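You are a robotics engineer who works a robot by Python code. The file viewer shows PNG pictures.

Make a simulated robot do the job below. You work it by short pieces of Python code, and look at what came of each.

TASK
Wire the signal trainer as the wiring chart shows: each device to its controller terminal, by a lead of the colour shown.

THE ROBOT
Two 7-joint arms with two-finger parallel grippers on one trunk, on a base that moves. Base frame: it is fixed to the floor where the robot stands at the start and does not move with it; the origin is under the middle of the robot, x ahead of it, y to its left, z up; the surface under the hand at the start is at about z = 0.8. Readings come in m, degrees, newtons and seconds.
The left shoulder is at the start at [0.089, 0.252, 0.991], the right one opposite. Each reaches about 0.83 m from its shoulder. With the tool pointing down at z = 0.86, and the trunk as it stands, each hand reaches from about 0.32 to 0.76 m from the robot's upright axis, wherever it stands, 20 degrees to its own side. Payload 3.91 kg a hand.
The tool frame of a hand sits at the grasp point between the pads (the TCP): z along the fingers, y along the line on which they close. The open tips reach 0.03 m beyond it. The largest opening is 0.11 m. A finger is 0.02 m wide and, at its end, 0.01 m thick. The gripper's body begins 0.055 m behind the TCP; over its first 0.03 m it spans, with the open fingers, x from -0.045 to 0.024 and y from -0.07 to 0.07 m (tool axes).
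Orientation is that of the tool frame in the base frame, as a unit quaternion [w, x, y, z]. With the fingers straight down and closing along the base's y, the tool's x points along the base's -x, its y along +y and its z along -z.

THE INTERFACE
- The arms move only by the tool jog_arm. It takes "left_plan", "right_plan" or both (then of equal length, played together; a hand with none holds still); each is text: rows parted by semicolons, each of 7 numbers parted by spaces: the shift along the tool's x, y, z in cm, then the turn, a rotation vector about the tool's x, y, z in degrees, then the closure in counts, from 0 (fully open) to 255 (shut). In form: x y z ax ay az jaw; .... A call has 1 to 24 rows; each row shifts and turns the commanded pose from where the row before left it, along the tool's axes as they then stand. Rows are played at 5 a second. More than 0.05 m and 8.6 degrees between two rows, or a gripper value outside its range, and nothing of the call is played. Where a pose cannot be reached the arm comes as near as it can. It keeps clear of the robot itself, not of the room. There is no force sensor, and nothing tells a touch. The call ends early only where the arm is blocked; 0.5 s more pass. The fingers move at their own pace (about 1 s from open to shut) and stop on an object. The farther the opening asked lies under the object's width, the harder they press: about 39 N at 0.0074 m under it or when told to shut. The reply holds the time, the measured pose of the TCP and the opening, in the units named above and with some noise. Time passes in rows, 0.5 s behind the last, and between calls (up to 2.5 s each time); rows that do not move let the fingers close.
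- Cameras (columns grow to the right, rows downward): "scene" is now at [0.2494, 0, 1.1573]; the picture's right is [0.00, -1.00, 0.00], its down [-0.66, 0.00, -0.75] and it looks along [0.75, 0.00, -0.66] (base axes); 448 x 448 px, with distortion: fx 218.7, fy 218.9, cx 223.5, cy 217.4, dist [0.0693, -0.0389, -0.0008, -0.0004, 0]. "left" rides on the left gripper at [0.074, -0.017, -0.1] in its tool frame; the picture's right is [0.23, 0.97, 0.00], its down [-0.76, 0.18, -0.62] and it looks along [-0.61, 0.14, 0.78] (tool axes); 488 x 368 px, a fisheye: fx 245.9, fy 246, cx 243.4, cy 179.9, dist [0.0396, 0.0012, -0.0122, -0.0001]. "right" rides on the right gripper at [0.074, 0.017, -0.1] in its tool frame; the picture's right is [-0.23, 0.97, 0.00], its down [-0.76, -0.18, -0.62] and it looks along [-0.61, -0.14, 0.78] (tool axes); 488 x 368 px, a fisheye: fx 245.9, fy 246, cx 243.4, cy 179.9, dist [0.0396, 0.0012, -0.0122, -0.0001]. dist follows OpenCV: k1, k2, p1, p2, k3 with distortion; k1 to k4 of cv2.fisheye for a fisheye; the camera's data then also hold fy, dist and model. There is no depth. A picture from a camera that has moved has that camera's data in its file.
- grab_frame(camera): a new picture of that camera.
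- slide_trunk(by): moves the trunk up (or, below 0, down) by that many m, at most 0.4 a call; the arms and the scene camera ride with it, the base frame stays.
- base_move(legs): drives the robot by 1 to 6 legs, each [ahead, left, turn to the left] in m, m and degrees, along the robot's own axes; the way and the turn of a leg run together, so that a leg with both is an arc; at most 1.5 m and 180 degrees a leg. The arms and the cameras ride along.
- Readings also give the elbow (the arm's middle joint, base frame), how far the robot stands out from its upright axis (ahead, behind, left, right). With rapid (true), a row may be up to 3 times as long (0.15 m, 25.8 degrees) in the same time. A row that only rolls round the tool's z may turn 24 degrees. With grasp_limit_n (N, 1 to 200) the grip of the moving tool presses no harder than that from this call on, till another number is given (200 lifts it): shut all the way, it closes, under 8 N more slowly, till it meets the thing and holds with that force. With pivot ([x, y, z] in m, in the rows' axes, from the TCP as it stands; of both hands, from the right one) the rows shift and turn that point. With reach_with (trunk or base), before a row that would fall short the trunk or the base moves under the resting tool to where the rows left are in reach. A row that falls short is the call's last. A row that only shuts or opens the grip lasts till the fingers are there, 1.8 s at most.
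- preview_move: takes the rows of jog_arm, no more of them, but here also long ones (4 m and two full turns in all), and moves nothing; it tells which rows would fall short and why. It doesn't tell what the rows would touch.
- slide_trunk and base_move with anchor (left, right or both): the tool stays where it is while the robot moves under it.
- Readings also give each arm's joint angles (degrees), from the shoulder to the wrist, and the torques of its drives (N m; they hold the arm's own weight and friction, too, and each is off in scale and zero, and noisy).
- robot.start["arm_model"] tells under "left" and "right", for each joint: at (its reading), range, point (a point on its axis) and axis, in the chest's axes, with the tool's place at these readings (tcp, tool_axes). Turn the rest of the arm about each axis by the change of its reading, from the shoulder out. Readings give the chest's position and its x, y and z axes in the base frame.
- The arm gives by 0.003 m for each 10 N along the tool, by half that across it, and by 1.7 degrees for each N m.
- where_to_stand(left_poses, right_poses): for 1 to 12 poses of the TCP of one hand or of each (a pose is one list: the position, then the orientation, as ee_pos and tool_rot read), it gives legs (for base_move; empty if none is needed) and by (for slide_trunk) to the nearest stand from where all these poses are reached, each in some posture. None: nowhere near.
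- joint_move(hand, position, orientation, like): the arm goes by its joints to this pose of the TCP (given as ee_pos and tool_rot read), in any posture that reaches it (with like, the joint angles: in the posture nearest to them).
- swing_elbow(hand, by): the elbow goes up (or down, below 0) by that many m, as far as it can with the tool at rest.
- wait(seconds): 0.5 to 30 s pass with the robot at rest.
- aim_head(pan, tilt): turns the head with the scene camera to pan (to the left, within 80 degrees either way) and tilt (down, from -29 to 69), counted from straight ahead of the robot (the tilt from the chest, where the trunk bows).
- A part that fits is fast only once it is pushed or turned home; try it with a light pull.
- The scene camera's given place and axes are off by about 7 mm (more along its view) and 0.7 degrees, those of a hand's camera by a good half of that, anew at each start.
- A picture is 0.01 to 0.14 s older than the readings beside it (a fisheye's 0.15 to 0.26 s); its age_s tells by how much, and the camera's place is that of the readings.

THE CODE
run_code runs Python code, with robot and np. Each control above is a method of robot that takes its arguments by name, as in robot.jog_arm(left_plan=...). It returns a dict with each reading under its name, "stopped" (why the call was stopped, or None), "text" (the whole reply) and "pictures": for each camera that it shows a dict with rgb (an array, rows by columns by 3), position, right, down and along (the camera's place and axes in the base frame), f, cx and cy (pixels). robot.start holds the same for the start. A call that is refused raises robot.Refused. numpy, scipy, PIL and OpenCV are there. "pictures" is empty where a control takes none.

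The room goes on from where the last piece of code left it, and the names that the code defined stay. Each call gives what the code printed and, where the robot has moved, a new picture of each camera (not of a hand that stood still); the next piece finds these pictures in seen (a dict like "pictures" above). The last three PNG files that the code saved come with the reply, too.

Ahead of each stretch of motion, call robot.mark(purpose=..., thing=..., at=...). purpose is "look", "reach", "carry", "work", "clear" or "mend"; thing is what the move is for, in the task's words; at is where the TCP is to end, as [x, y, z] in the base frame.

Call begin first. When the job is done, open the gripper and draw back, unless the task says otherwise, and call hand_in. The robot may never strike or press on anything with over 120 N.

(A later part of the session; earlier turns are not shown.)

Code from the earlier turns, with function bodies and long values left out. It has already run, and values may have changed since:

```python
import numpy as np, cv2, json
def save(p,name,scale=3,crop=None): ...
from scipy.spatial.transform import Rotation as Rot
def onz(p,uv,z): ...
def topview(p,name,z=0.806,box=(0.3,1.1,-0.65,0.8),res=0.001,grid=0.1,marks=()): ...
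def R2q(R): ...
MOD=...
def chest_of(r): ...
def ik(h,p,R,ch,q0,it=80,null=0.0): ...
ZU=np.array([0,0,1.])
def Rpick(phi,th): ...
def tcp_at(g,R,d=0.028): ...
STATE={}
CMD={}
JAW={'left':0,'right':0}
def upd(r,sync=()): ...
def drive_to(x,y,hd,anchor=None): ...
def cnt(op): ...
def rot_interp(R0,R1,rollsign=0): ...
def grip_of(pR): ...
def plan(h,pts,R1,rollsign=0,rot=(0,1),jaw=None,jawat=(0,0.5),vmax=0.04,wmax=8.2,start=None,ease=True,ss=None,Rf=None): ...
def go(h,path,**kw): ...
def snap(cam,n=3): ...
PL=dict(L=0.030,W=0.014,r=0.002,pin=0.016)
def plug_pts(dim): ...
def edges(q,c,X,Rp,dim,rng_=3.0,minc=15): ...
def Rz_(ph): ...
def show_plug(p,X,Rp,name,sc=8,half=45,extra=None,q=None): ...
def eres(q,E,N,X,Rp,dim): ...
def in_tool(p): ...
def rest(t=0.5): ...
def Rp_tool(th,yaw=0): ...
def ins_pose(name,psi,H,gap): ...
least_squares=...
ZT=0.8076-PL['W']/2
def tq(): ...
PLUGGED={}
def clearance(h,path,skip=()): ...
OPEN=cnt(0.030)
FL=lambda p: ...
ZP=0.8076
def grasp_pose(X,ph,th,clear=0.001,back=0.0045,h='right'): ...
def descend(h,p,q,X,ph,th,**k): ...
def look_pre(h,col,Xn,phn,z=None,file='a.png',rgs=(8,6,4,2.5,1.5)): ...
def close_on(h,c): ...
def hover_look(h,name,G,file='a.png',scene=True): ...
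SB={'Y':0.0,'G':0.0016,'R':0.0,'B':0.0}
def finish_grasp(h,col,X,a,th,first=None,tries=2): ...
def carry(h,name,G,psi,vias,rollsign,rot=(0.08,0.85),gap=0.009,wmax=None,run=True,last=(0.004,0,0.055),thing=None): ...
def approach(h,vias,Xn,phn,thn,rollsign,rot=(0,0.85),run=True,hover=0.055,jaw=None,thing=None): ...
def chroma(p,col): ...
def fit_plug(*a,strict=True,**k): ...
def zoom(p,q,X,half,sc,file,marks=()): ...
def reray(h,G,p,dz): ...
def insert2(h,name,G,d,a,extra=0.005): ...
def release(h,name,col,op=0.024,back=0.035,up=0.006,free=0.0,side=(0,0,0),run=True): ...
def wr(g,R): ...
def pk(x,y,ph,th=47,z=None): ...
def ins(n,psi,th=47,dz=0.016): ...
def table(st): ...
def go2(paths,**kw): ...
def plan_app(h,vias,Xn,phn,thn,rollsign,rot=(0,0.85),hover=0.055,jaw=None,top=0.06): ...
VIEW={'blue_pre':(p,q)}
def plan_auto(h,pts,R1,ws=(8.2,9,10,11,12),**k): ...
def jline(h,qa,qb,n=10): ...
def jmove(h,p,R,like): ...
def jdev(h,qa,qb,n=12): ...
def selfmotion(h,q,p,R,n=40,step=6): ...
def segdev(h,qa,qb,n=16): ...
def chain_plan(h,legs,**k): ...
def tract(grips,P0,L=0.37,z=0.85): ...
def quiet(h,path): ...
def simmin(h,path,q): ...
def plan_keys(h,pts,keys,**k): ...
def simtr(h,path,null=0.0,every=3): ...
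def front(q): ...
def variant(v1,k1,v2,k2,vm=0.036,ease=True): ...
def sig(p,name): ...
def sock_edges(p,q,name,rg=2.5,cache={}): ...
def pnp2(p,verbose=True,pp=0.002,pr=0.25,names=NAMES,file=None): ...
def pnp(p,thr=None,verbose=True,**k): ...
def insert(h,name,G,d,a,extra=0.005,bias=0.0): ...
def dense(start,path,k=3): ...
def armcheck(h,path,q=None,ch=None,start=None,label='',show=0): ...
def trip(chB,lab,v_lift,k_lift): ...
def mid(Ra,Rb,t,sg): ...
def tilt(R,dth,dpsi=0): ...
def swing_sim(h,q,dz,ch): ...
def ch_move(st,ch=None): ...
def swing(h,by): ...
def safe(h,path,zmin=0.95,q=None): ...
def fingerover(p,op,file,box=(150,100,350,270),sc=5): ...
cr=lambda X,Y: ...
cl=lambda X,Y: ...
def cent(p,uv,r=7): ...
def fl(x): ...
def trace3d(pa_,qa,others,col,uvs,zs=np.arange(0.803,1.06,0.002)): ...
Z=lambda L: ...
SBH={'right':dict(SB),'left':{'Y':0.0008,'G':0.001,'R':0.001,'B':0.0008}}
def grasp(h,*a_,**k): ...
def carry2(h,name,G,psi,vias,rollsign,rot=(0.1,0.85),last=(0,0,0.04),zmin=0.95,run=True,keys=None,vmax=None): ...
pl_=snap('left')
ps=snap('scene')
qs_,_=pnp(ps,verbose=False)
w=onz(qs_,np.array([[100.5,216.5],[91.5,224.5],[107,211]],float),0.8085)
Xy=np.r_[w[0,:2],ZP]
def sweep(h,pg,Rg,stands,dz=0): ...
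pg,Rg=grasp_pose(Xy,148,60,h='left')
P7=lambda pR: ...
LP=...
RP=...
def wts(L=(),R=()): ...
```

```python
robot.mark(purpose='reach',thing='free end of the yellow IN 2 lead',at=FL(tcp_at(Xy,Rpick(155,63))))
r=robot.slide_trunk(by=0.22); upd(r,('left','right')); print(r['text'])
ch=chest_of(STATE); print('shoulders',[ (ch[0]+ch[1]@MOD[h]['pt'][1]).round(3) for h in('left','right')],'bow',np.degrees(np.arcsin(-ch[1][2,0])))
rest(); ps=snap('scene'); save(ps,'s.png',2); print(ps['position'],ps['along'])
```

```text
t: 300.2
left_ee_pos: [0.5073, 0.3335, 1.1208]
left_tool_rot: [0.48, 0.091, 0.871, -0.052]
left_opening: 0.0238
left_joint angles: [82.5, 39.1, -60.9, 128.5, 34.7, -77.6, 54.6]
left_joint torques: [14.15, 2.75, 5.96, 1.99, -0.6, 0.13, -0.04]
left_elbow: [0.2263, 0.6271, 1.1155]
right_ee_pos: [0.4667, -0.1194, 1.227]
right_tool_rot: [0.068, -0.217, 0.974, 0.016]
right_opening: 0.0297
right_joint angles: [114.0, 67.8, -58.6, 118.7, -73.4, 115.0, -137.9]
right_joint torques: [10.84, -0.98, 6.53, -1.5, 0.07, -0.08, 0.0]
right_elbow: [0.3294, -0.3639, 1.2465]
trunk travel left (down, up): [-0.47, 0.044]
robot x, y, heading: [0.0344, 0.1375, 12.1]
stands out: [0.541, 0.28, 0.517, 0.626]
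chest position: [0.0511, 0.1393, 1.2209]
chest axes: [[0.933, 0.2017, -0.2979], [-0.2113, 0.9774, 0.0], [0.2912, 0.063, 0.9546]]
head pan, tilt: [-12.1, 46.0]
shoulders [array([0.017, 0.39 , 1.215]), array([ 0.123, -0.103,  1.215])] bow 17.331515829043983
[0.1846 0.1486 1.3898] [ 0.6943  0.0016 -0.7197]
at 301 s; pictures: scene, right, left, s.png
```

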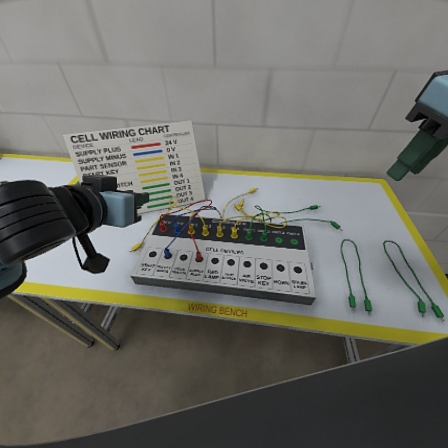

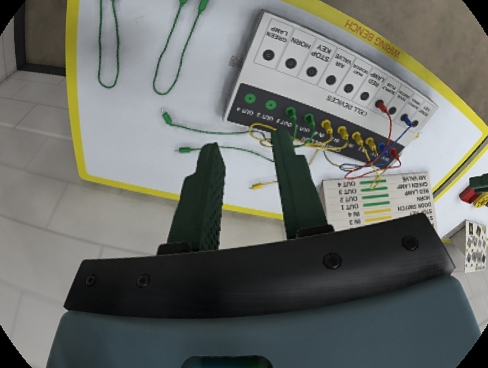

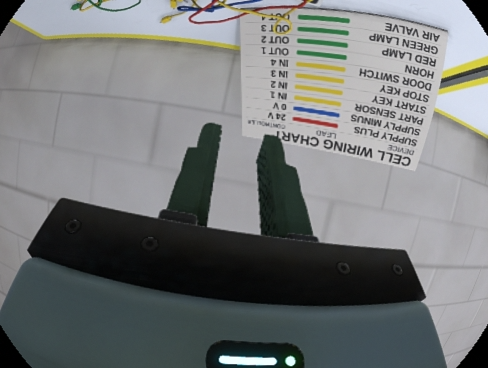

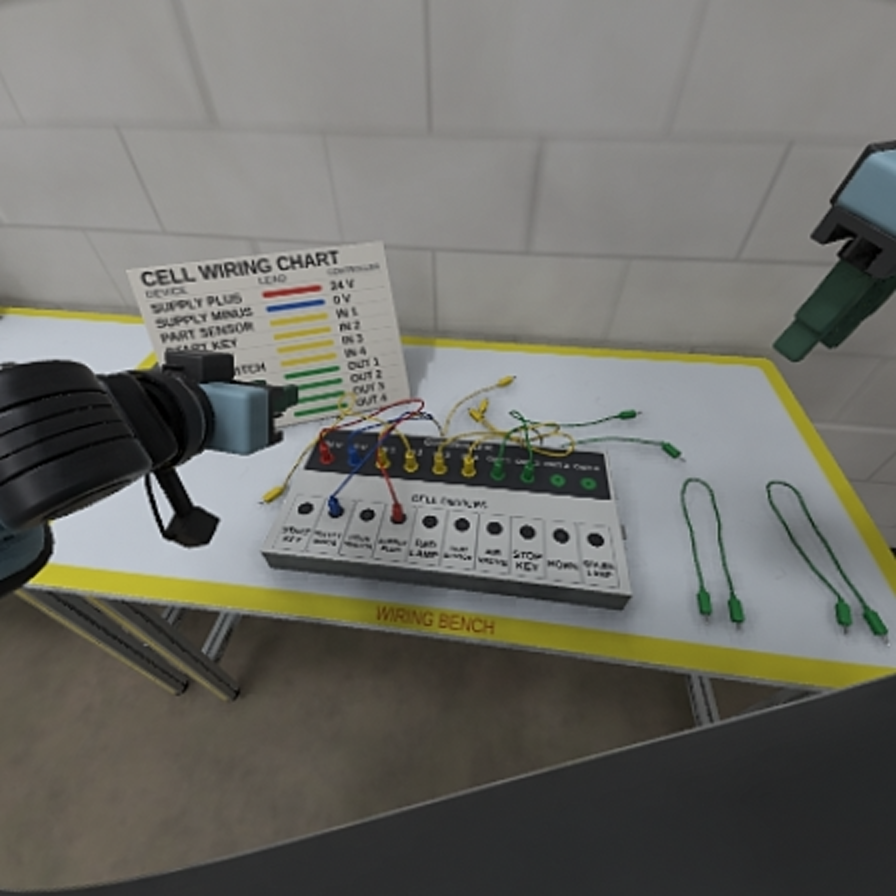

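```python
ALL=dict(LP); ALL.update(RP); ALL['D5b']=ins('D5',15,52); ALL['D2r']=ins('D2',8,55); ALL['D7r']=ins('D7',5,55); ALL['G2']=pk(.45,-.37,195)
SEED={'left':[[110,30,-70,100,120,-90,60],[100,40,-70,120,40,-70,80],[120,20,-90,70,100,-100,0]],'right':[[110,30,-70,100,-120,80,-100],[110,40,-70,100,-60,90,-120],[110,40,-70,90,-100,60,60]]}
def margin(h,pR,c_):
    best=(-99,None); rg=MOD[h]['rg']
    for q0 in SEED[h]:
        q,e,P=ik(h,pR[0],pR[1],c_,q0,50,0.3); mg=np.minimum(q-rg[:,0],rg[:,1]-q).min() if e<1e-3 else -e*1e3
        if mg>best[0]: best=(mg,q)
    return best
def table2(st):
    c_,_,_=ch_move(st); print('stand',st)
    for h,ks in(('left',['Y1b','D0','Y3','Y4','Y2b','D2','D5','D5b','D7']),('right',['G1','G2','C8','C9','G3a','G4a','Y3','Y4','Y2b','D2r','D4','D5b','D6','D7r','D8','D9'])):
        print('  ',h,' '.join('%s:%.0f'%(k,margin(h,ALL[k],c_)[0]) for k in ks))
for st in [(0.235,0.01,0),(0.22,-0.03,8),(0.22,0.0,15),(0.2,0.06,0)]: table2(st)
```

```text
stand (0.235, 0.01, 0)
   left Y1b:23 D0:11 Y3:34 Y4:47 Y2b:16 D2:-11 D5:-8 D5b:7 D7:8
   right G1:31 G2:19 C8:4 C9:-7 G3a:7 G4a:26 Y3:24 Y4:3 Y2b:-99 D2r:-99 D4:-11 D5b:1 D6:0 D7r:1 D8:-7 D9:4
stand (0.22, -0.03, 8)
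   left Y1b:22 D0:20 Y3:30 Y4:38 Y2b:-9 D2:5 D5:1 D5b:7 D7:7
   right G1:28 G2:22 C8:10 C9:3 G3a:14 G4a:24 Y3:27 Y4:5 Y2b:-84 D2r:-99 D4:-12 D5b:2 D6:0 D7r:2 D8:0 D9:5
stand (0.22, 0.0, 15)
   left Y1b:21 D0:20 Y3:15 Y4:23 Y2b:-60 D2:7 D5:7 D5b:13 D7:13
   right G1:22 G2:26 C8:6 C9:-4 G3a:16 G4a:22 Y3:22 Y4:25 Y2b:-19 D2r:-35 D4:1 D5b:6 D6:3 D7r:4 D8:0 D9:1
stand (0.2, 0.06, 0)
   left Y1b:23 D0:10 Y3:24 Y4:35 Y2b:-17 D2:2 D5:6 D5b:16 D7:16
   right G1:30 G2:15 C8:-12 C9:-42 G3a:-22 G4a:31 Y3:30 Y4:9 Y2b:-62 D2r:-30 D4:2 D5b:9 D6:6 D7r:7 D8:0 D9:-4
at 301 s; pictures: none, as the robot has not moved
```

```python
robot.mark(purpose='look',thing='room between the robot and the bench',at=FL(CMD['left'][0]))
r=robot.aim_head(pan=0,tilt=62); upd(r); rest(); ps=snap('scene'); save(ps,'s.png',2); print(ps['position'],ps['along'],STATE['head pan, tilt'])
pv=VIEW['blueb_pre'][0]; save(pv,'l.png',2); print(pv['position'],pv['r']['chest position'])
```

```text
[0.1649 0.1628 1.3681] [ 0.4573  0.0994 -0.8838] [0.1, 62.1]
[0.5861 0.1193 1.0636] [0.1044, 0.1498, 1.0043]
at 302 s; pictures: scene, s.png, l.png
```

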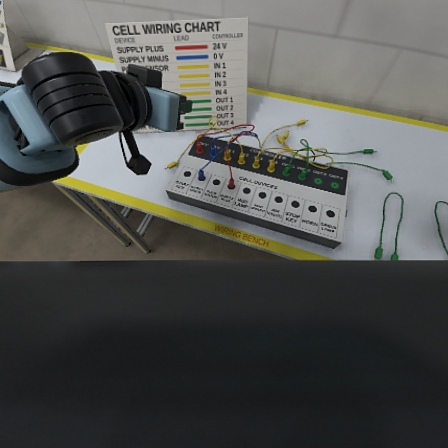

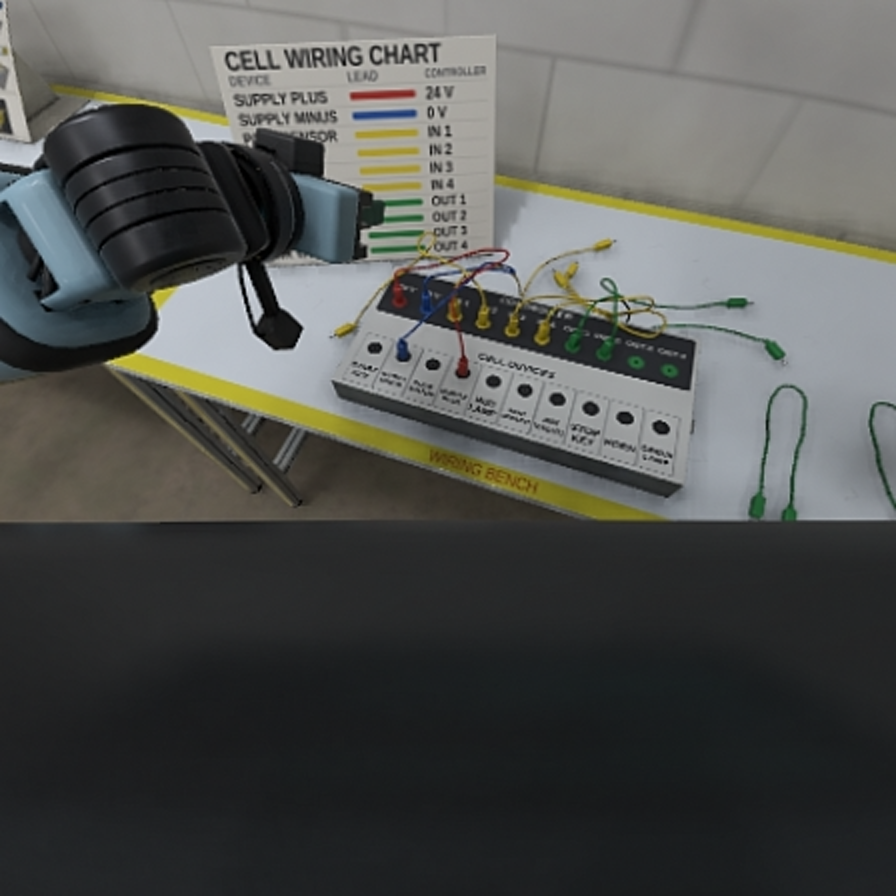

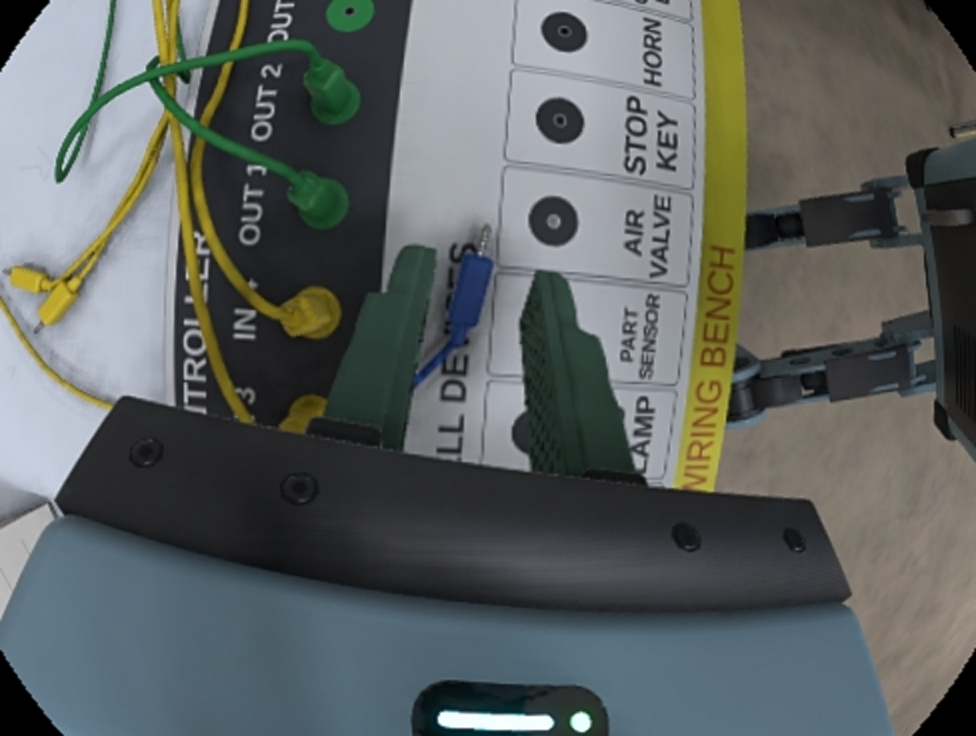

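```python
stJ=(0.21,-0.025,8); c_,T,Rz=ch_move(stJ); print([T(grip_of(CMD[h])).round(3) for h in('left','right')])
clearance('left',[(T(CMD['left'][0]),Rz@CMD['left'][1],200)])
robot.mark(purpose='reach',thing='free end of the yellow IN 2 lead',at=FL(tcp_at(Xy,Rpick(155,63))))
r=drive_to(*stJ); print(r['t'],STATE['chest position']); rest(); ps=snap('scene'); qs_,_=pnp(ps); save(ps,'s.png',2); pl_=snap('left'); save(pl_,'l.png',2)
```

```text
[array([0.718, 0.13 , 1.106]), array([ 0.626, -0.311,  1.199])]
clear mm: 
base [0.2073, -0.0252, 8.2] None
305.0 [0.2282, -0.0228, 1.219]
pnp2 scene {'D0': 48, 'D1': 42, 'D2': 48, 'D3': 41, 'D4': 48, 'D5': 48, 'D6': 48, 'D7': 48, 'D8': 35, 'D9': 21, 'C0': 38, 'C1': 29, 'C2': 39, 'C3': 39, 'C4': 39, 'C5': 40, 'C6': 41, 'C7': 41, 'C8': 48, 'C9': 48} shift [1.1 0.2 0.4] turn [-0.01  0.13 -0.  ] bias [ 0.02  0.09 -0.    0.09 -0.01] med px 0.08
at 306 s; pictures: scene, right, left, s.png, l.png
```

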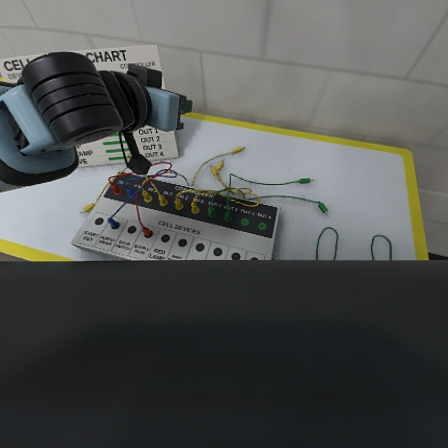

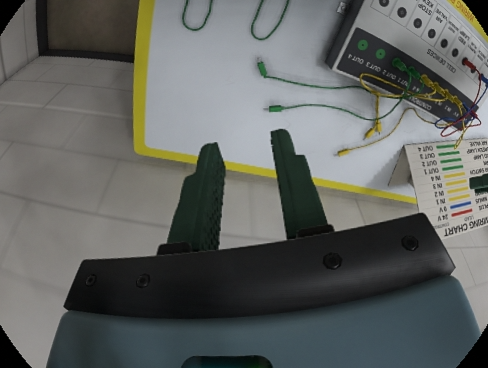

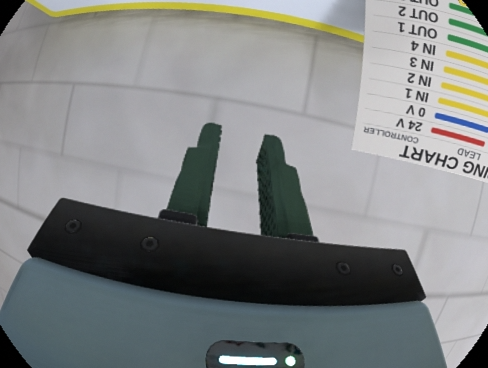

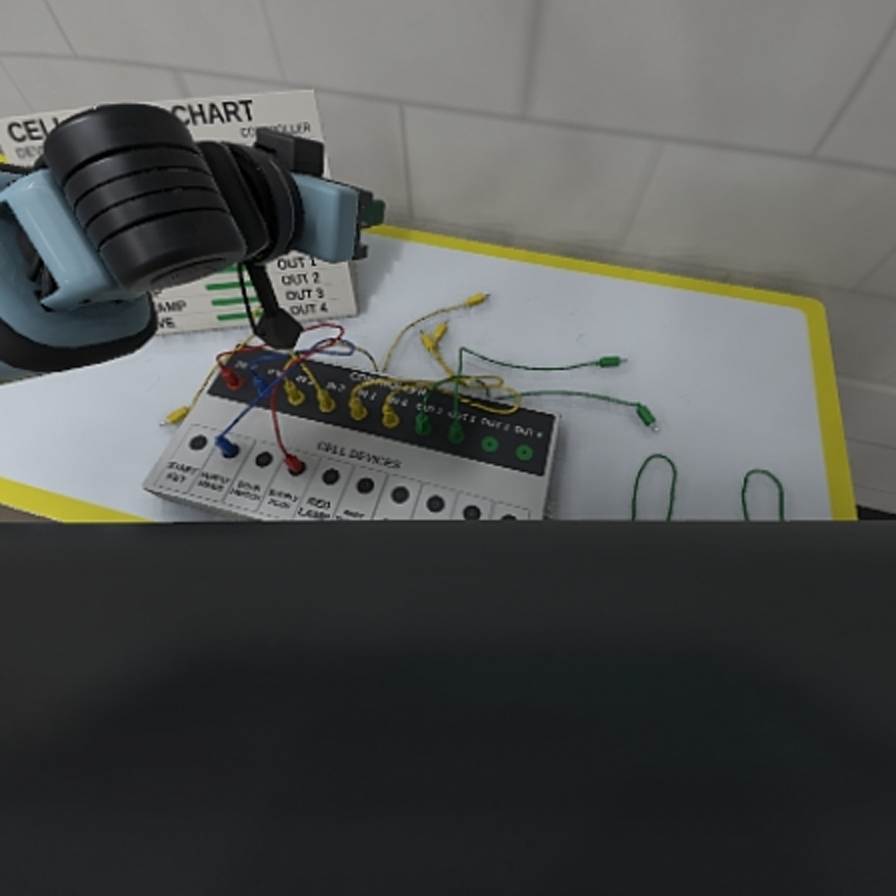

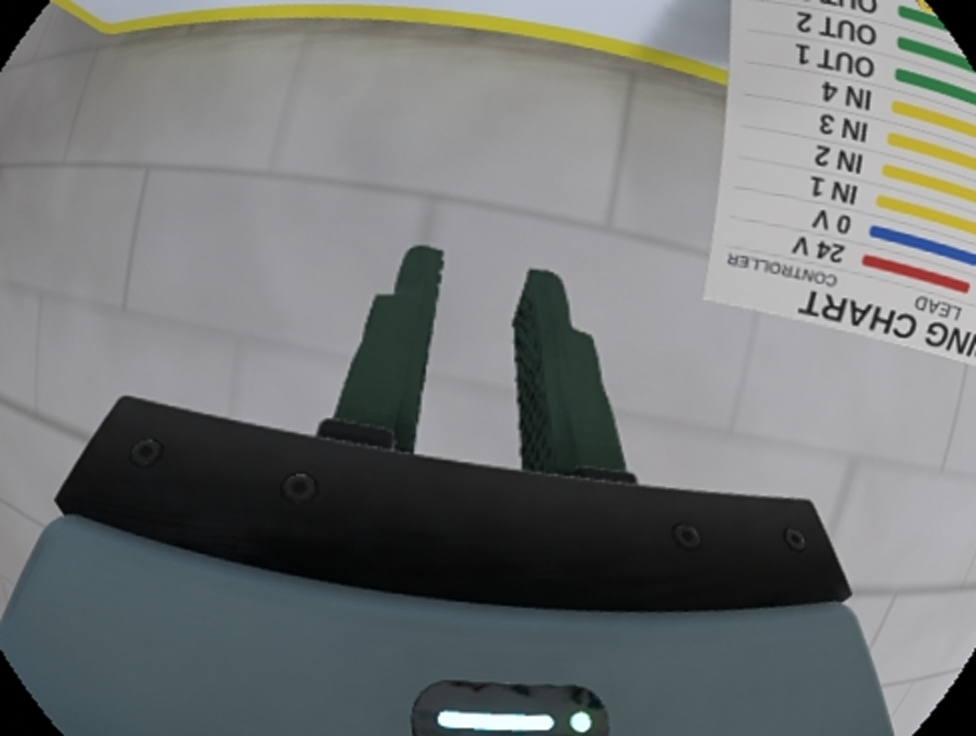

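```python
Xy,ay,e,ed=fit_plug([ps],'Y',0.617,0.447,157,z=ZP,qs=[qs_],strict=False,rgs=(3,2,1.5)); print(Xy,ay,e); show_plug(ps,Xy,Rz_(ay),'a.png',half=30,sc=12,q=qs_)
th=64; pg,Rg=grasp_pose(Xy,ay,th,h='left'); g=grip_of((pg,Rg)); g0=grip_of(CMD['left'])
pa=plan('left',[[0.66,0.3,1.06],g+[0,-0.01,0.16],g+[0,0,0.075]],Rg,rot=(0,0.85),jaw=cnt(0.027)); print(rot_interp(CMD['left'][1],Rg)[1]); qb=armcheck('left',pa+[(pg,Rg,OPEN)],show=3); print(quiet('left',pa+[(pg,Rg,OPEN)])); clearance('left',pa+[(pg,Rg,cnt(0.027))])
H0=(np.array([-0.002,0,0.028]),Rp_tool(th))
for psi in(-7,-25):
    pi_,Ri=ins_pose('D0',psi,H0,0.009); g1=grip_of((pi_,Ri))
    pc=plan('left',[g+[0,0.005,0.08],[0.585,0.42,0.96],g1+[0,0.005,0.05],g1],Ri,start=(pg,Rg),rot=(0.15,0.85)); armcheck('left',pc,q=qb,start=(pg,Rg),label='psi %d roll %d'%(psi,rot_interp(Rg,Ri,0)[1])); clearance('left',pc)
```

```text
[0.6213 0.4445 0.8076] 141.3133511813371 0.3692112879702014
29.162932703139727
    2 [0.69 0.21 1.09] [ 89.  48. -59. 126.  58. -86.  41.] [0.41 0.49 1.15]
    5 [0.66 0.3  1.06] [ 92.  53. -62. 117.  73. -97.  22.] [0.39 0.51 1.17]
    8 [0.63 0.4  1.01] [  93.   56.  -68.  103.   77. -108.    2.] [0.38 0.52 1.17]
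    11 [0.62 0.44 0.94] [  90.   49.  -77.   85.   73. -114.  -13.] [0.41 0.49 1.15]
    14 [0.62 0.44 0.81] [ 80.  44. -82.  73.  67. -99. -16.] [0.41 0.47 1.1 ]
 left rows 15 err 0.0 max q2 56.0 min elbow z 1.1 margins [ 77  63  65  15  87   1 119] end [ 80  44 -82  73  67 -99 -16]
every row is in reach
clear mm: finger-table 1@14, finger-box 4@14, body-plug 11@14, body-box 12@14, finger-plug 37@14
psi -7 roll -41 left rows 15 err 0.0 max q2 94.0 min elbow z 1.1 margins [87 53 53  4 96 13 58] end [ 59  86 -94 131 -43 -38 114]
clear mm: finger-box 13@0, finger-plug 16@14, body-plug 20@0, finger-table 21@0, body-box 32@0
psi -25 roll -18 left rows 15 err 0.182 max q2 106.0 min elbow z 1.1 margins [32 41  0 14 86 13 92] end [ 138  106 -147  128  -23   -1   80]
clear mm: finger-box 13@0, finger-plug 16@14, finger-table 20@0, body-plug 20@0, body-box 31@0
at 306 s; pictures: scene, a.png
```

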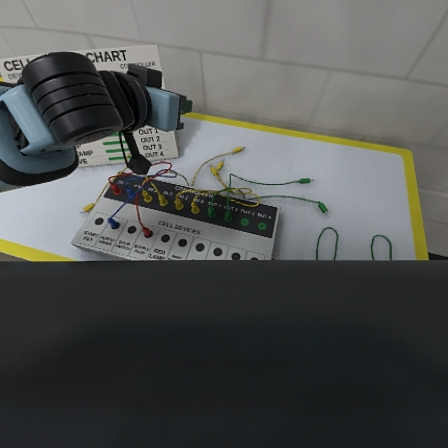

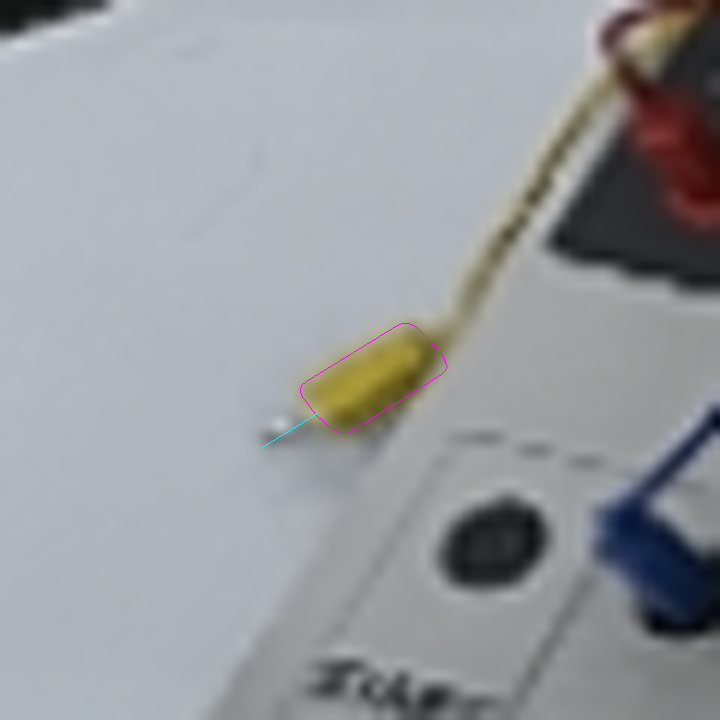

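```python
pg,Rg=grasp_pose(Xy,148,67,h='left'); g=grip_of((pg,Rg))
pa=plan('left',[[0.66,0.3,1.06],g+[0,-0.015,0.175],g+[0,0,0.085]],Rg,rot=(0.05,1.0),jaw=cnt(0.027)); clearance('left',pa)
if safe('left',pa+[(pg,Rg,OPEN)]):
    go('left',pa); rest(); pl_=snap('left'); ql,_=pnp(pl_); ps2=snap('scene'); qs2,_=pnp(ps2,verbose=False); save(pl_,'l.png',2); zoom(pl_,ql,Xy,60,7,'a.png')
```

```text
clear mm: finger-box 43@11
check: elbow z 1.094 margin 7.4 end [ 78  45 -78  73  68 -98 -12] every row is in reach
t 308.4 tcp [0.6305 0.4381 0.9156] err mm [ 0.6 -0.5 -2.8] deg [-0.1  0.2 -0.2] open 0.027 q [83.9, 48.3, -75.3, 80.5, 71.6, -107.5, -10.1] stop None
pnp2 left {'D0': 48, 'D1': 38, 'D2': 44, 'D3': 19, 'C4': 21} shift [ 1.3 -1.5 -2.2] turn [-0.4  -0.09 -0.16] bias [0.06 0.   0.   0.07 0.  ] med px 0.09
at 309 s; pictures: scene, left, l.png, a.png
```

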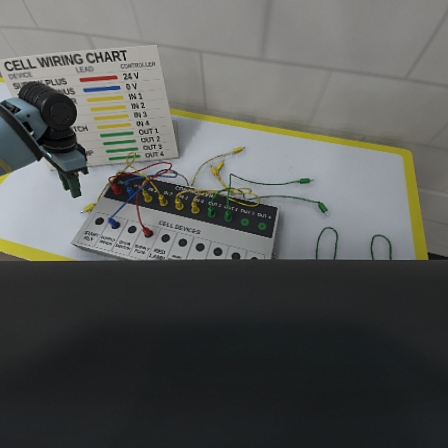

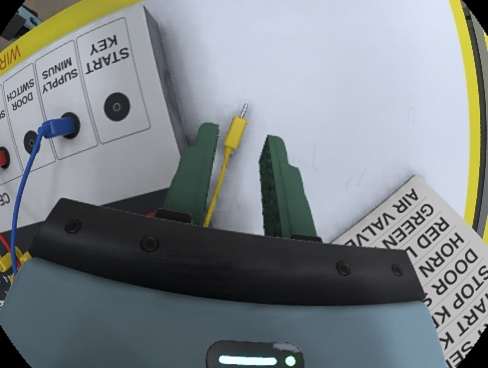

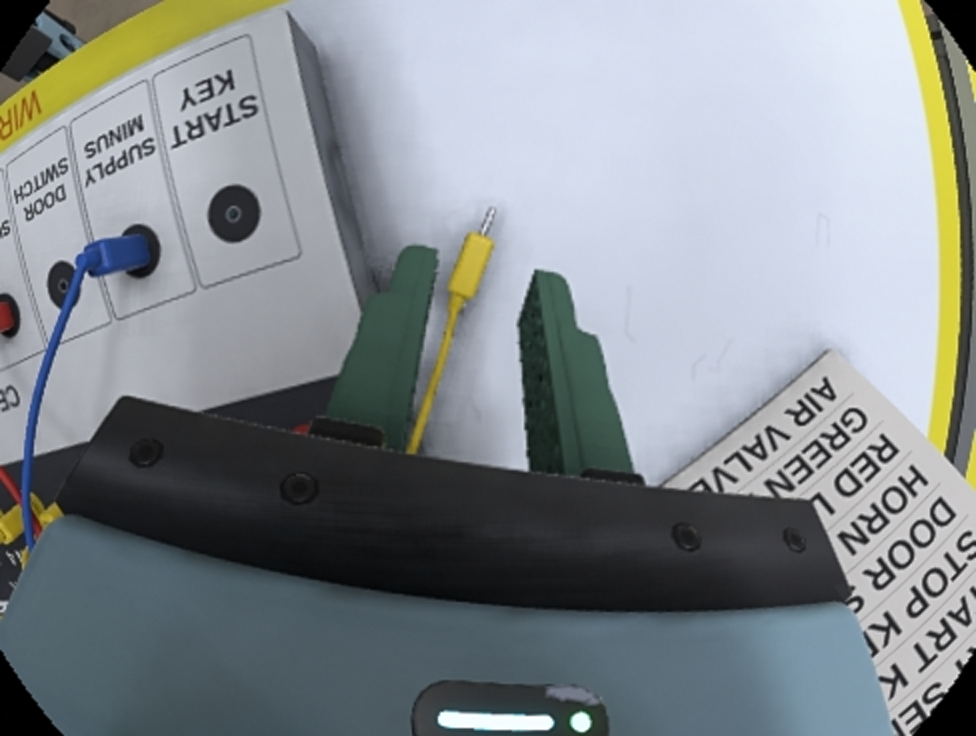

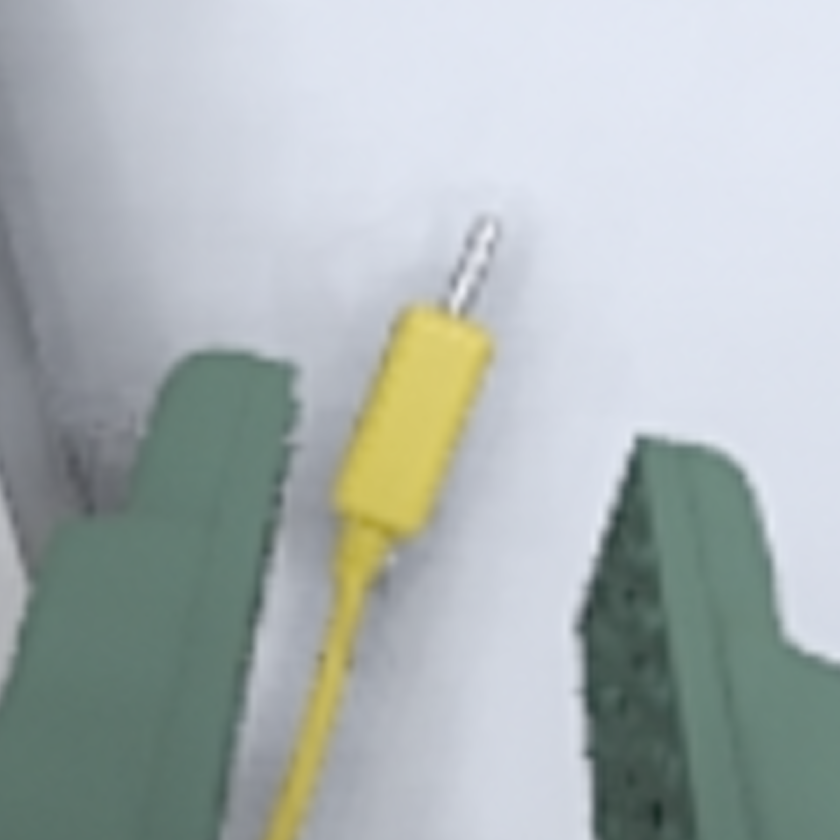

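```python
def Rplug(yaw,pitch=0,roll=0): return Rot.from_euler('ZYX',[yaw,pitch,roll],degrees=True).as_matrix()   # pitch>0: pin down
def lowest(X,Rp):
    P=plug_pts(PL)@Rp.T+X; tip=X+Rp[:,0]*(PL['L']/2+PL['pin']-0.002); return min(P[:,2].min(),tip[2]-0.002)
def fit3d(views,qs,col,X,yaw,pitch=0,roll=0,floor=None,rgs=(5,3,2,1.5),pr=(15,8),verbose=True):
    v=np.r_[np.array(X)*1e3,yaw,pitch,roll]; cs=[chroma(p,col) for p in views]
    for rg in rgs:
        ED=[edges(q,c,v[:3]/1e3,Rplug(*v[3:]),PL,rg if p['cam']!='scene' else min(rg,2)) for p,q,c in zip(views,qs,cs)]
        def f(w):
            X_,Rp=w[:3]/1e3,Rplug(*w[3:6]); r=[(eres(q,E,N,X_,Rp,PL)-w[6+i])/0.45 for i,(q,(E,N)) in enumerate(zip(qs,ED))]
            return np.r_[np.concatenate(r),w[4]/pr[0],w[5]/pr[1],w[6:]/0.1,[] if floor is None else [(lowest(X_,Rp)-floor)/0.0005]]
        s=least_squares(f,np.r_[v,np.zeros(len(views))],loss='soft_l1'); v=s.x[:6]
    n=[len(E) for E,N in ED]; sd=np.sqrt(np.diag(np.linalg.inv(s.jac.T@s.jac)))[:6]
    if verbose: print('fit3d',(v[:3]/1e3).round(4),'yaw,pitch,roll',v[3:].round(1),'sd',sd.round(1),'n',n,'rms',np.sqrt(np.mean((s.fun[:sum(n)]*0.45)**2)).round(2),'lowest',round(lowest(v[:3]/1e3,Rplug(*v[3:])),4),'bias',s.x[6:].round(2))
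    return v[:3]/1e3,v[3:]
w=onz(ql,np.array([[236,134]],float),0.812)[0]; print(w)
for p0 in (0,15,30):
    X3,A3=fit3d([pl_,ps2],[ql,qs2],'Y',w,140,p0,floor=ZT)
X3b,A3b=fit3d([pl_,ps2],[ql,qs2],'Y',X3,*A3); fit3d([pl_],[ql],'Y',X3,*A3,floor=ZT)
show_plug(pl_,X3,Rplug(*A3),'a.png',half=45,sc=10,q=ql); show_plug(ps2,X3,Rplug(*A3),'b.png',half=20,sc=20,q=qs2);
```

```text
[0.6223 0.4439 0.812 ]
fit3d [0.6209 0.4435 0.808 ] yaw,pitch,roll [138.1  -0.5   0.2] sd [0.1 0.1 0.4 0.4 1.8 2.3] n [97, 34] rms 0.2 lowest 0.8017 bias [0.15 0.1 ]
fit3d [0.6209 0.4435 0.8084] yaw,pitch,roll [137.9   3.4   0.9] sd [0.1 0.1 0.4 0.4 2.  2.1] n [97, 35] rms 0.21 lowest 0.8015 bias [0.18 0.14]
fit3d [0.621  0.4436 0.8084] yaw,pitch,roll [137.9   2.6  -7.6] sd [0.1 0.1 0.4 0.4 2.  2.1] n [96, 35] rms 0.22 lowest 0.8012 bias [0.1  0.14]
fit3d [0.621  0.4436 0.8082] yaw,pitch,roll [138.    2.2  -7.8] sd [0.1 0.1 0.5 0.5 2.4 2. ] n [97, 35] rms 0.22 lowest 0.8012 bias [0.1  0.14]
fit3d [0.621  0.4436 0.8079] yaw,pitch,roll [138.2   0.7  -7.6] sd [0.1 0.1 0.7 0.4 2.4 2. ] n [97] rms 0.13 lowest 0.8012 bias [0.08]
at 309 s; pictures: a.png, b.png
```

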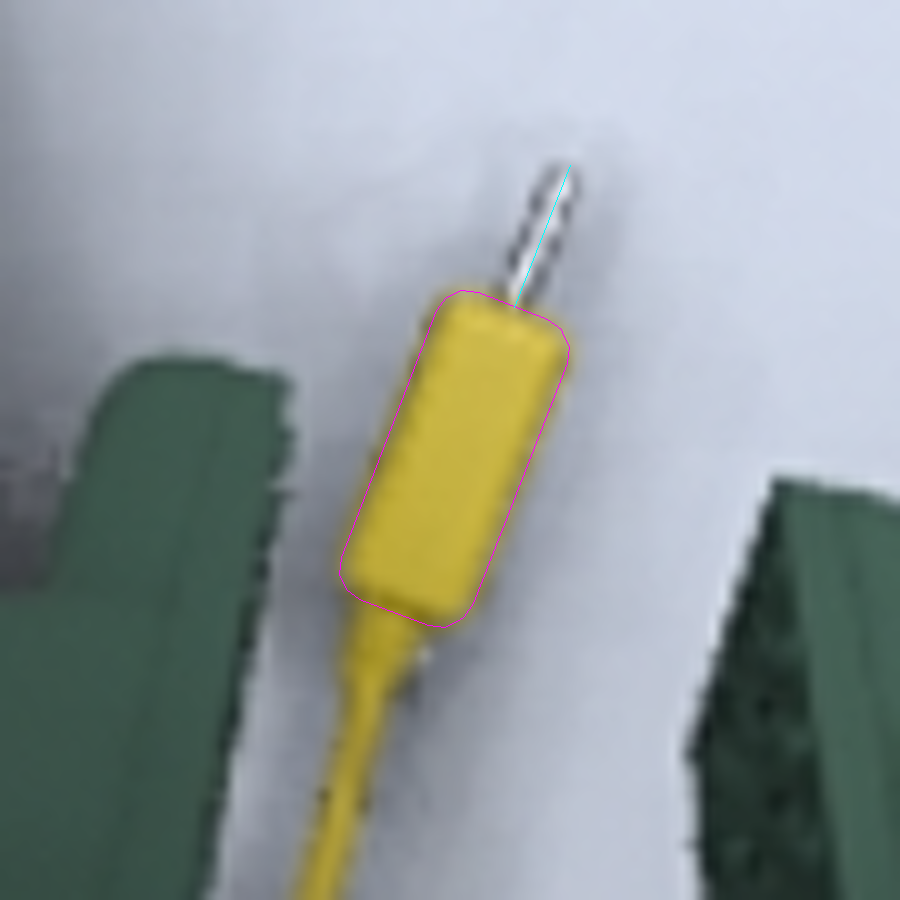

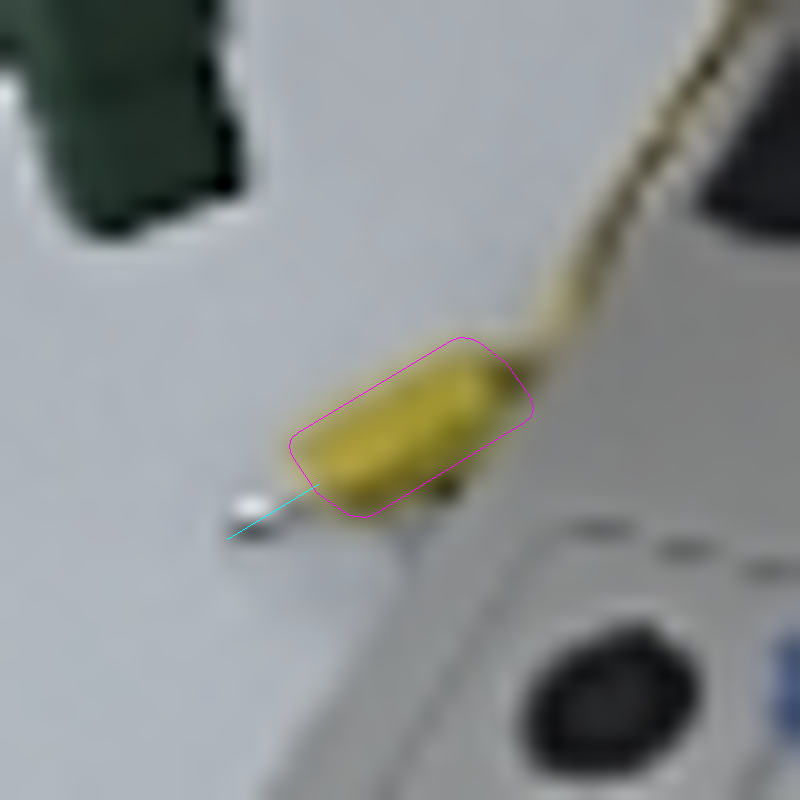

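```python
X=np.r_[X3[:2],ZP]; SB.update(SBH['left']); JAW['left']=cnt(0.025)
descend('left',pl_,ql,X,147,67,clear=0.001); G=finish_grasp('left','Y',X,138,67); print(None if G is None else (G['H'][0],G['th']))
if G: show_plug(G['p'],G['H'][0],G['H'][1],'b.png',half=60,sc=7,q=in_tool(G['p']))
```

```text
clear mm: finger-table 1@0, finger-box 6@0, body-plug 12@0, body-box 16@0, finger-plug 39@0
t 310.4 tcp [0.6302 0.4391 0.8353] err mm [ 0.6 -0.5 -1.9] deg [-0.3  0.   0. ] open 0.0248 q [77.4, 44.3, -76.8, 72.5, 67.0, -98.6, -12.8] stop None
pnp2 left {'D0': 48} shift [-0.  -3.  -0.9] turn [0.09 0.03 0.01] bias [0.08 0.   0.   0.   0.  ] med px 0.06
plug in tool (along,across,up mm): by height [ 11.3  -0.9 -27.5] by size [ 11.2  -1.1 -29.1] rms 0.21 0.16 th 66.8 yaw 9.2
finger tip above the support mm 4.3
behind face 5.3, above support 3.2, across -1.0 mm
t 311.3 tcp [0.6304 0.4406 0.8358] err mm [0.9 0.  0.5] deg [-0.2 -0.1 -0.2] open 0.0248 q [77.4, 44.4, -76.8, 72.5, 67.1, -98.5, -12.9] stop None
pnp2 left {'D0': 48} shift [-0.1 -2.7 -0.9] turn [0.11 0.02 0.01] bias [0.1 0.  0.  0.  0. ] med px 0.06
plug in tool (along,across,up mm): by height [ 10.5  -0.1 -27.7] by size [ 10.4  -0.3 -29.5] rms 0.22 0.17 th 66.9 yaw 9.0
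finger tip above the support mm 4.7
behind face 4.5, above support 3.4, across -0.1 mm
t 312.6 tcp [0.6282 0.4405 0.8322] err mm [-1.3 -0.2 -0.8] deg [-0.2 -0.1 -0.2] open 0.0248 q [77.1, 44.4, -76.8, 72.3, 66.9, -98.2, -13.0] stop None
pnp2 left {'D0': 48} shift [ 0.6 -2.8 -1.5] turn [ 0.13 -0.01  0.02] bias [0.11 0.   0.   0.   0.  ] med px 0.05
plug in tool (along,across,up mm): by height [  9.7   0.2 -24.9] by size [  9.6   0.  -26.5] rms 0.21 0.14 th 66.8 yaw 9.1
finger tip above the support mm 1.7
behind face 3.6, above support 0.6, across 0.1 mm
t 313.8 tcp [0.6301 0.4397 0.8317] err mm [ 0.6 -1.  -1.3] deg [-0.1 -0.  -0. ] open 0.0121 q [77.2, 44.2, -76.9, 72.3, 66.7, -98.4, -12.7] stop None
hand rose mm -0.14 opening 0.0121
in hand: along, across, up, yaw [-0.61 -0.28  0.    0.04] n 94 rms 0.19
(array([-0.0016,  0.0005,  0.0267]), np.float64(66.81565233026575))
at 314 s; pictures: scene, left, a.png, b.png
```

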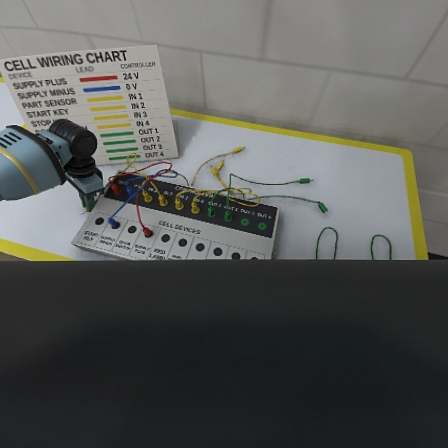

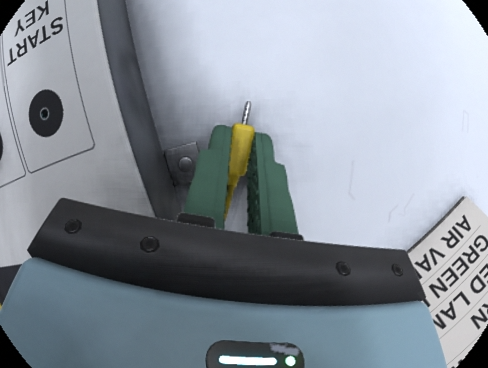

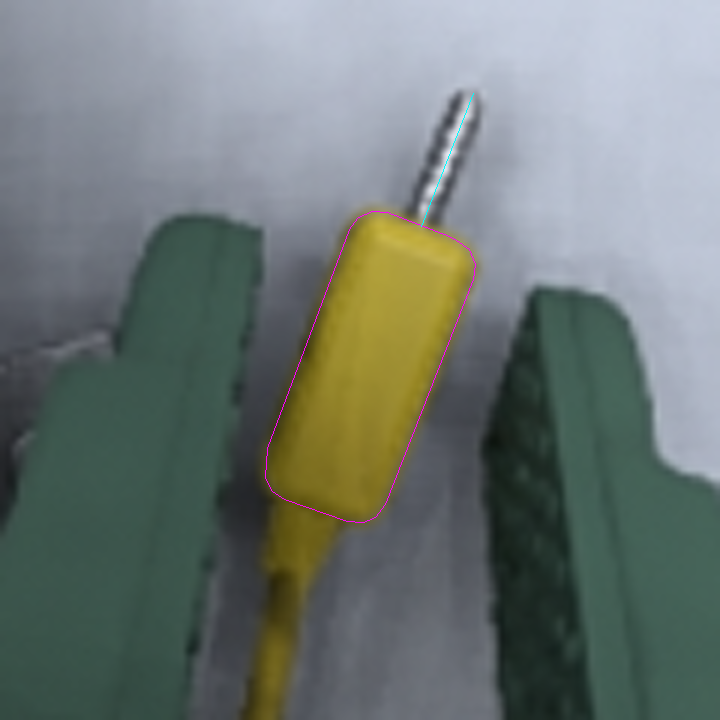

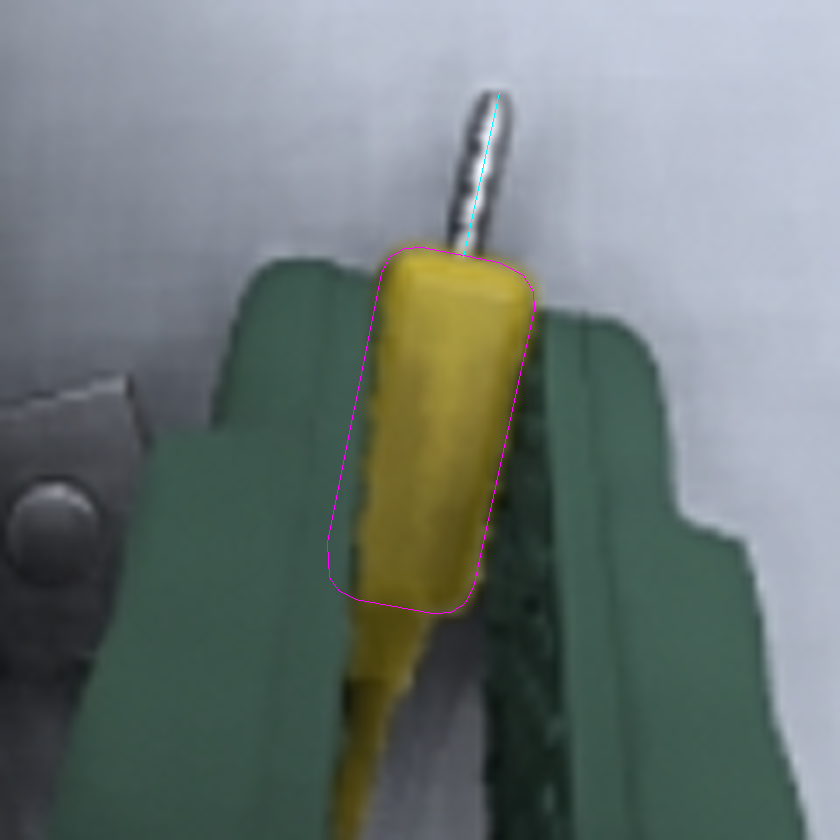

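```python
g0=grip_of(CMD['left'])
for psi in(5,-7,-15):
    pi_,Ri=ins_pose('D0',psi,G['H'],0.02); g1=grip_of((pi_,Ri)); pe,Re_=ins_pose('D0',psi,G['H'],-0.019)
    pc=plan('left',[g0+[-0.008,0.01,0.07],[0.595,0.435,0.945],g1+[0.005,0.012,0.035],g1],Ri,rot=(0.22,0.9)); full=pc+[(pe,Re_,255),(pe-Re_[:,2]*0.035+ZU*0.012,Re_,255)]
    armcheck('left',full,label='psi %d'%psi); print(quiet('left',full)[:120]); clearance('left',pc+[(pe+ZU*0.005,Re_,cnt(0.024))])
```

```text
psi 5 left rows 18 err 0.0 max q2 87.0 min elbow z 1.1 margins [89 60 63  3 95 11 59] end [ 40  83 -84 136 -45 -58 113]
every row is in reach
clear mm: finger-box 3@16, finger-plug 8@16, finger-table 19@0, body-box 22@16, cam-table 22@16, body-plug 23@0
psi -7 left rows 17 err 0.0 max q2 93.0 min elbow z 1.1 margins [89 54 57  7 95 11 48] end [ 48  89 -90 131 -58 -42 124]
every row is in reach
clear mm: finger-box 3@15, finger-plug 15@15, finger-table 19@0, cam-table 22@15, body-box 22@15, body-plug 23@0
psi -15 left rows 17 err 0.0 max q2 95.0 min elbow z 1.1 margins [89 52 45 11 93 11 37] end [  62   91 -102  127  -71  -32  135]
every row is in reach
clear mm: finger-box 3@15, finger-plug 15@15, finger-table 19@0, cam-table 22@15, body-box 22@15, body-plug 23@0
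at 314 s; pictures: scene
```

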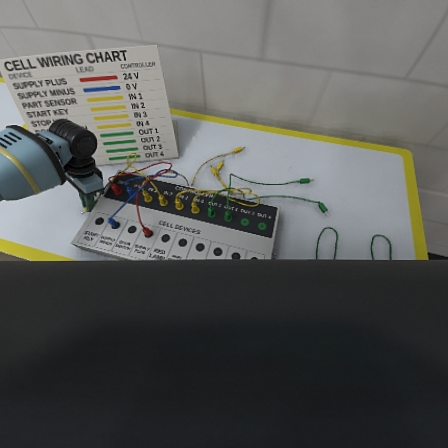

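```python
psi=-2; pi_,Ri=ins_pose('D0',psi,G['H'],0.02); g1=grip_of((pi_,Ri)); pe,Re_=ins_pose('D0',psi,G['H'],-0.019)
pc=plan('left',[g0+[-0.008,0.01,0.07],[0.595,0.435,0.945],g1+[0.005,0.012,0.035],g1],Ri,rot=(0.22,0.9))
if safe('left',pc+[(pe,Re_,255)]):
    robot.mark(purpose='carry',thing='yellow plug to START KEY',at=FL(pi_)); go('left',pc); rest(); d,a,p=hover_look('left','D0',G); q,_=pnp(p,file='b.png',verbose=False)
```

```text
check: elbow z 1.096 margin 5.4 end [ 45  80 -85 127 -49 -46 117] every row is in reach
t 317.8 tcp [0.5387 0.3666 0.9087] err mm [ 0.6 -0.6  0.4] deg [-0.   0.3  0.2] open 0.0117 q [46.9, 84.7, -82.0, 132.9, -41.5, -45.3, 112.0] stop None
in hand: along, across, up, yaw [-0.66 -0.25 -0.01 -0.03] n 90 rms 0.22
slip since grasp mm -0.06
pnp2 left {'D0': 48, 'D1': 38, 'D2': 48, 'D3': 37} shift [ 2.3 -0.4 -0.1] turn [ 0.01 -0.42 -0.09] bias [0.07 0.   0.   0.   0.  ] med px 0.09
D0 tip offset mm: ahead 0.8 left -1.1 up 21.5  lean deg: ahead -0.1 left 0.0
at 318 s; pictures: scene, left, a.png, b.png
```

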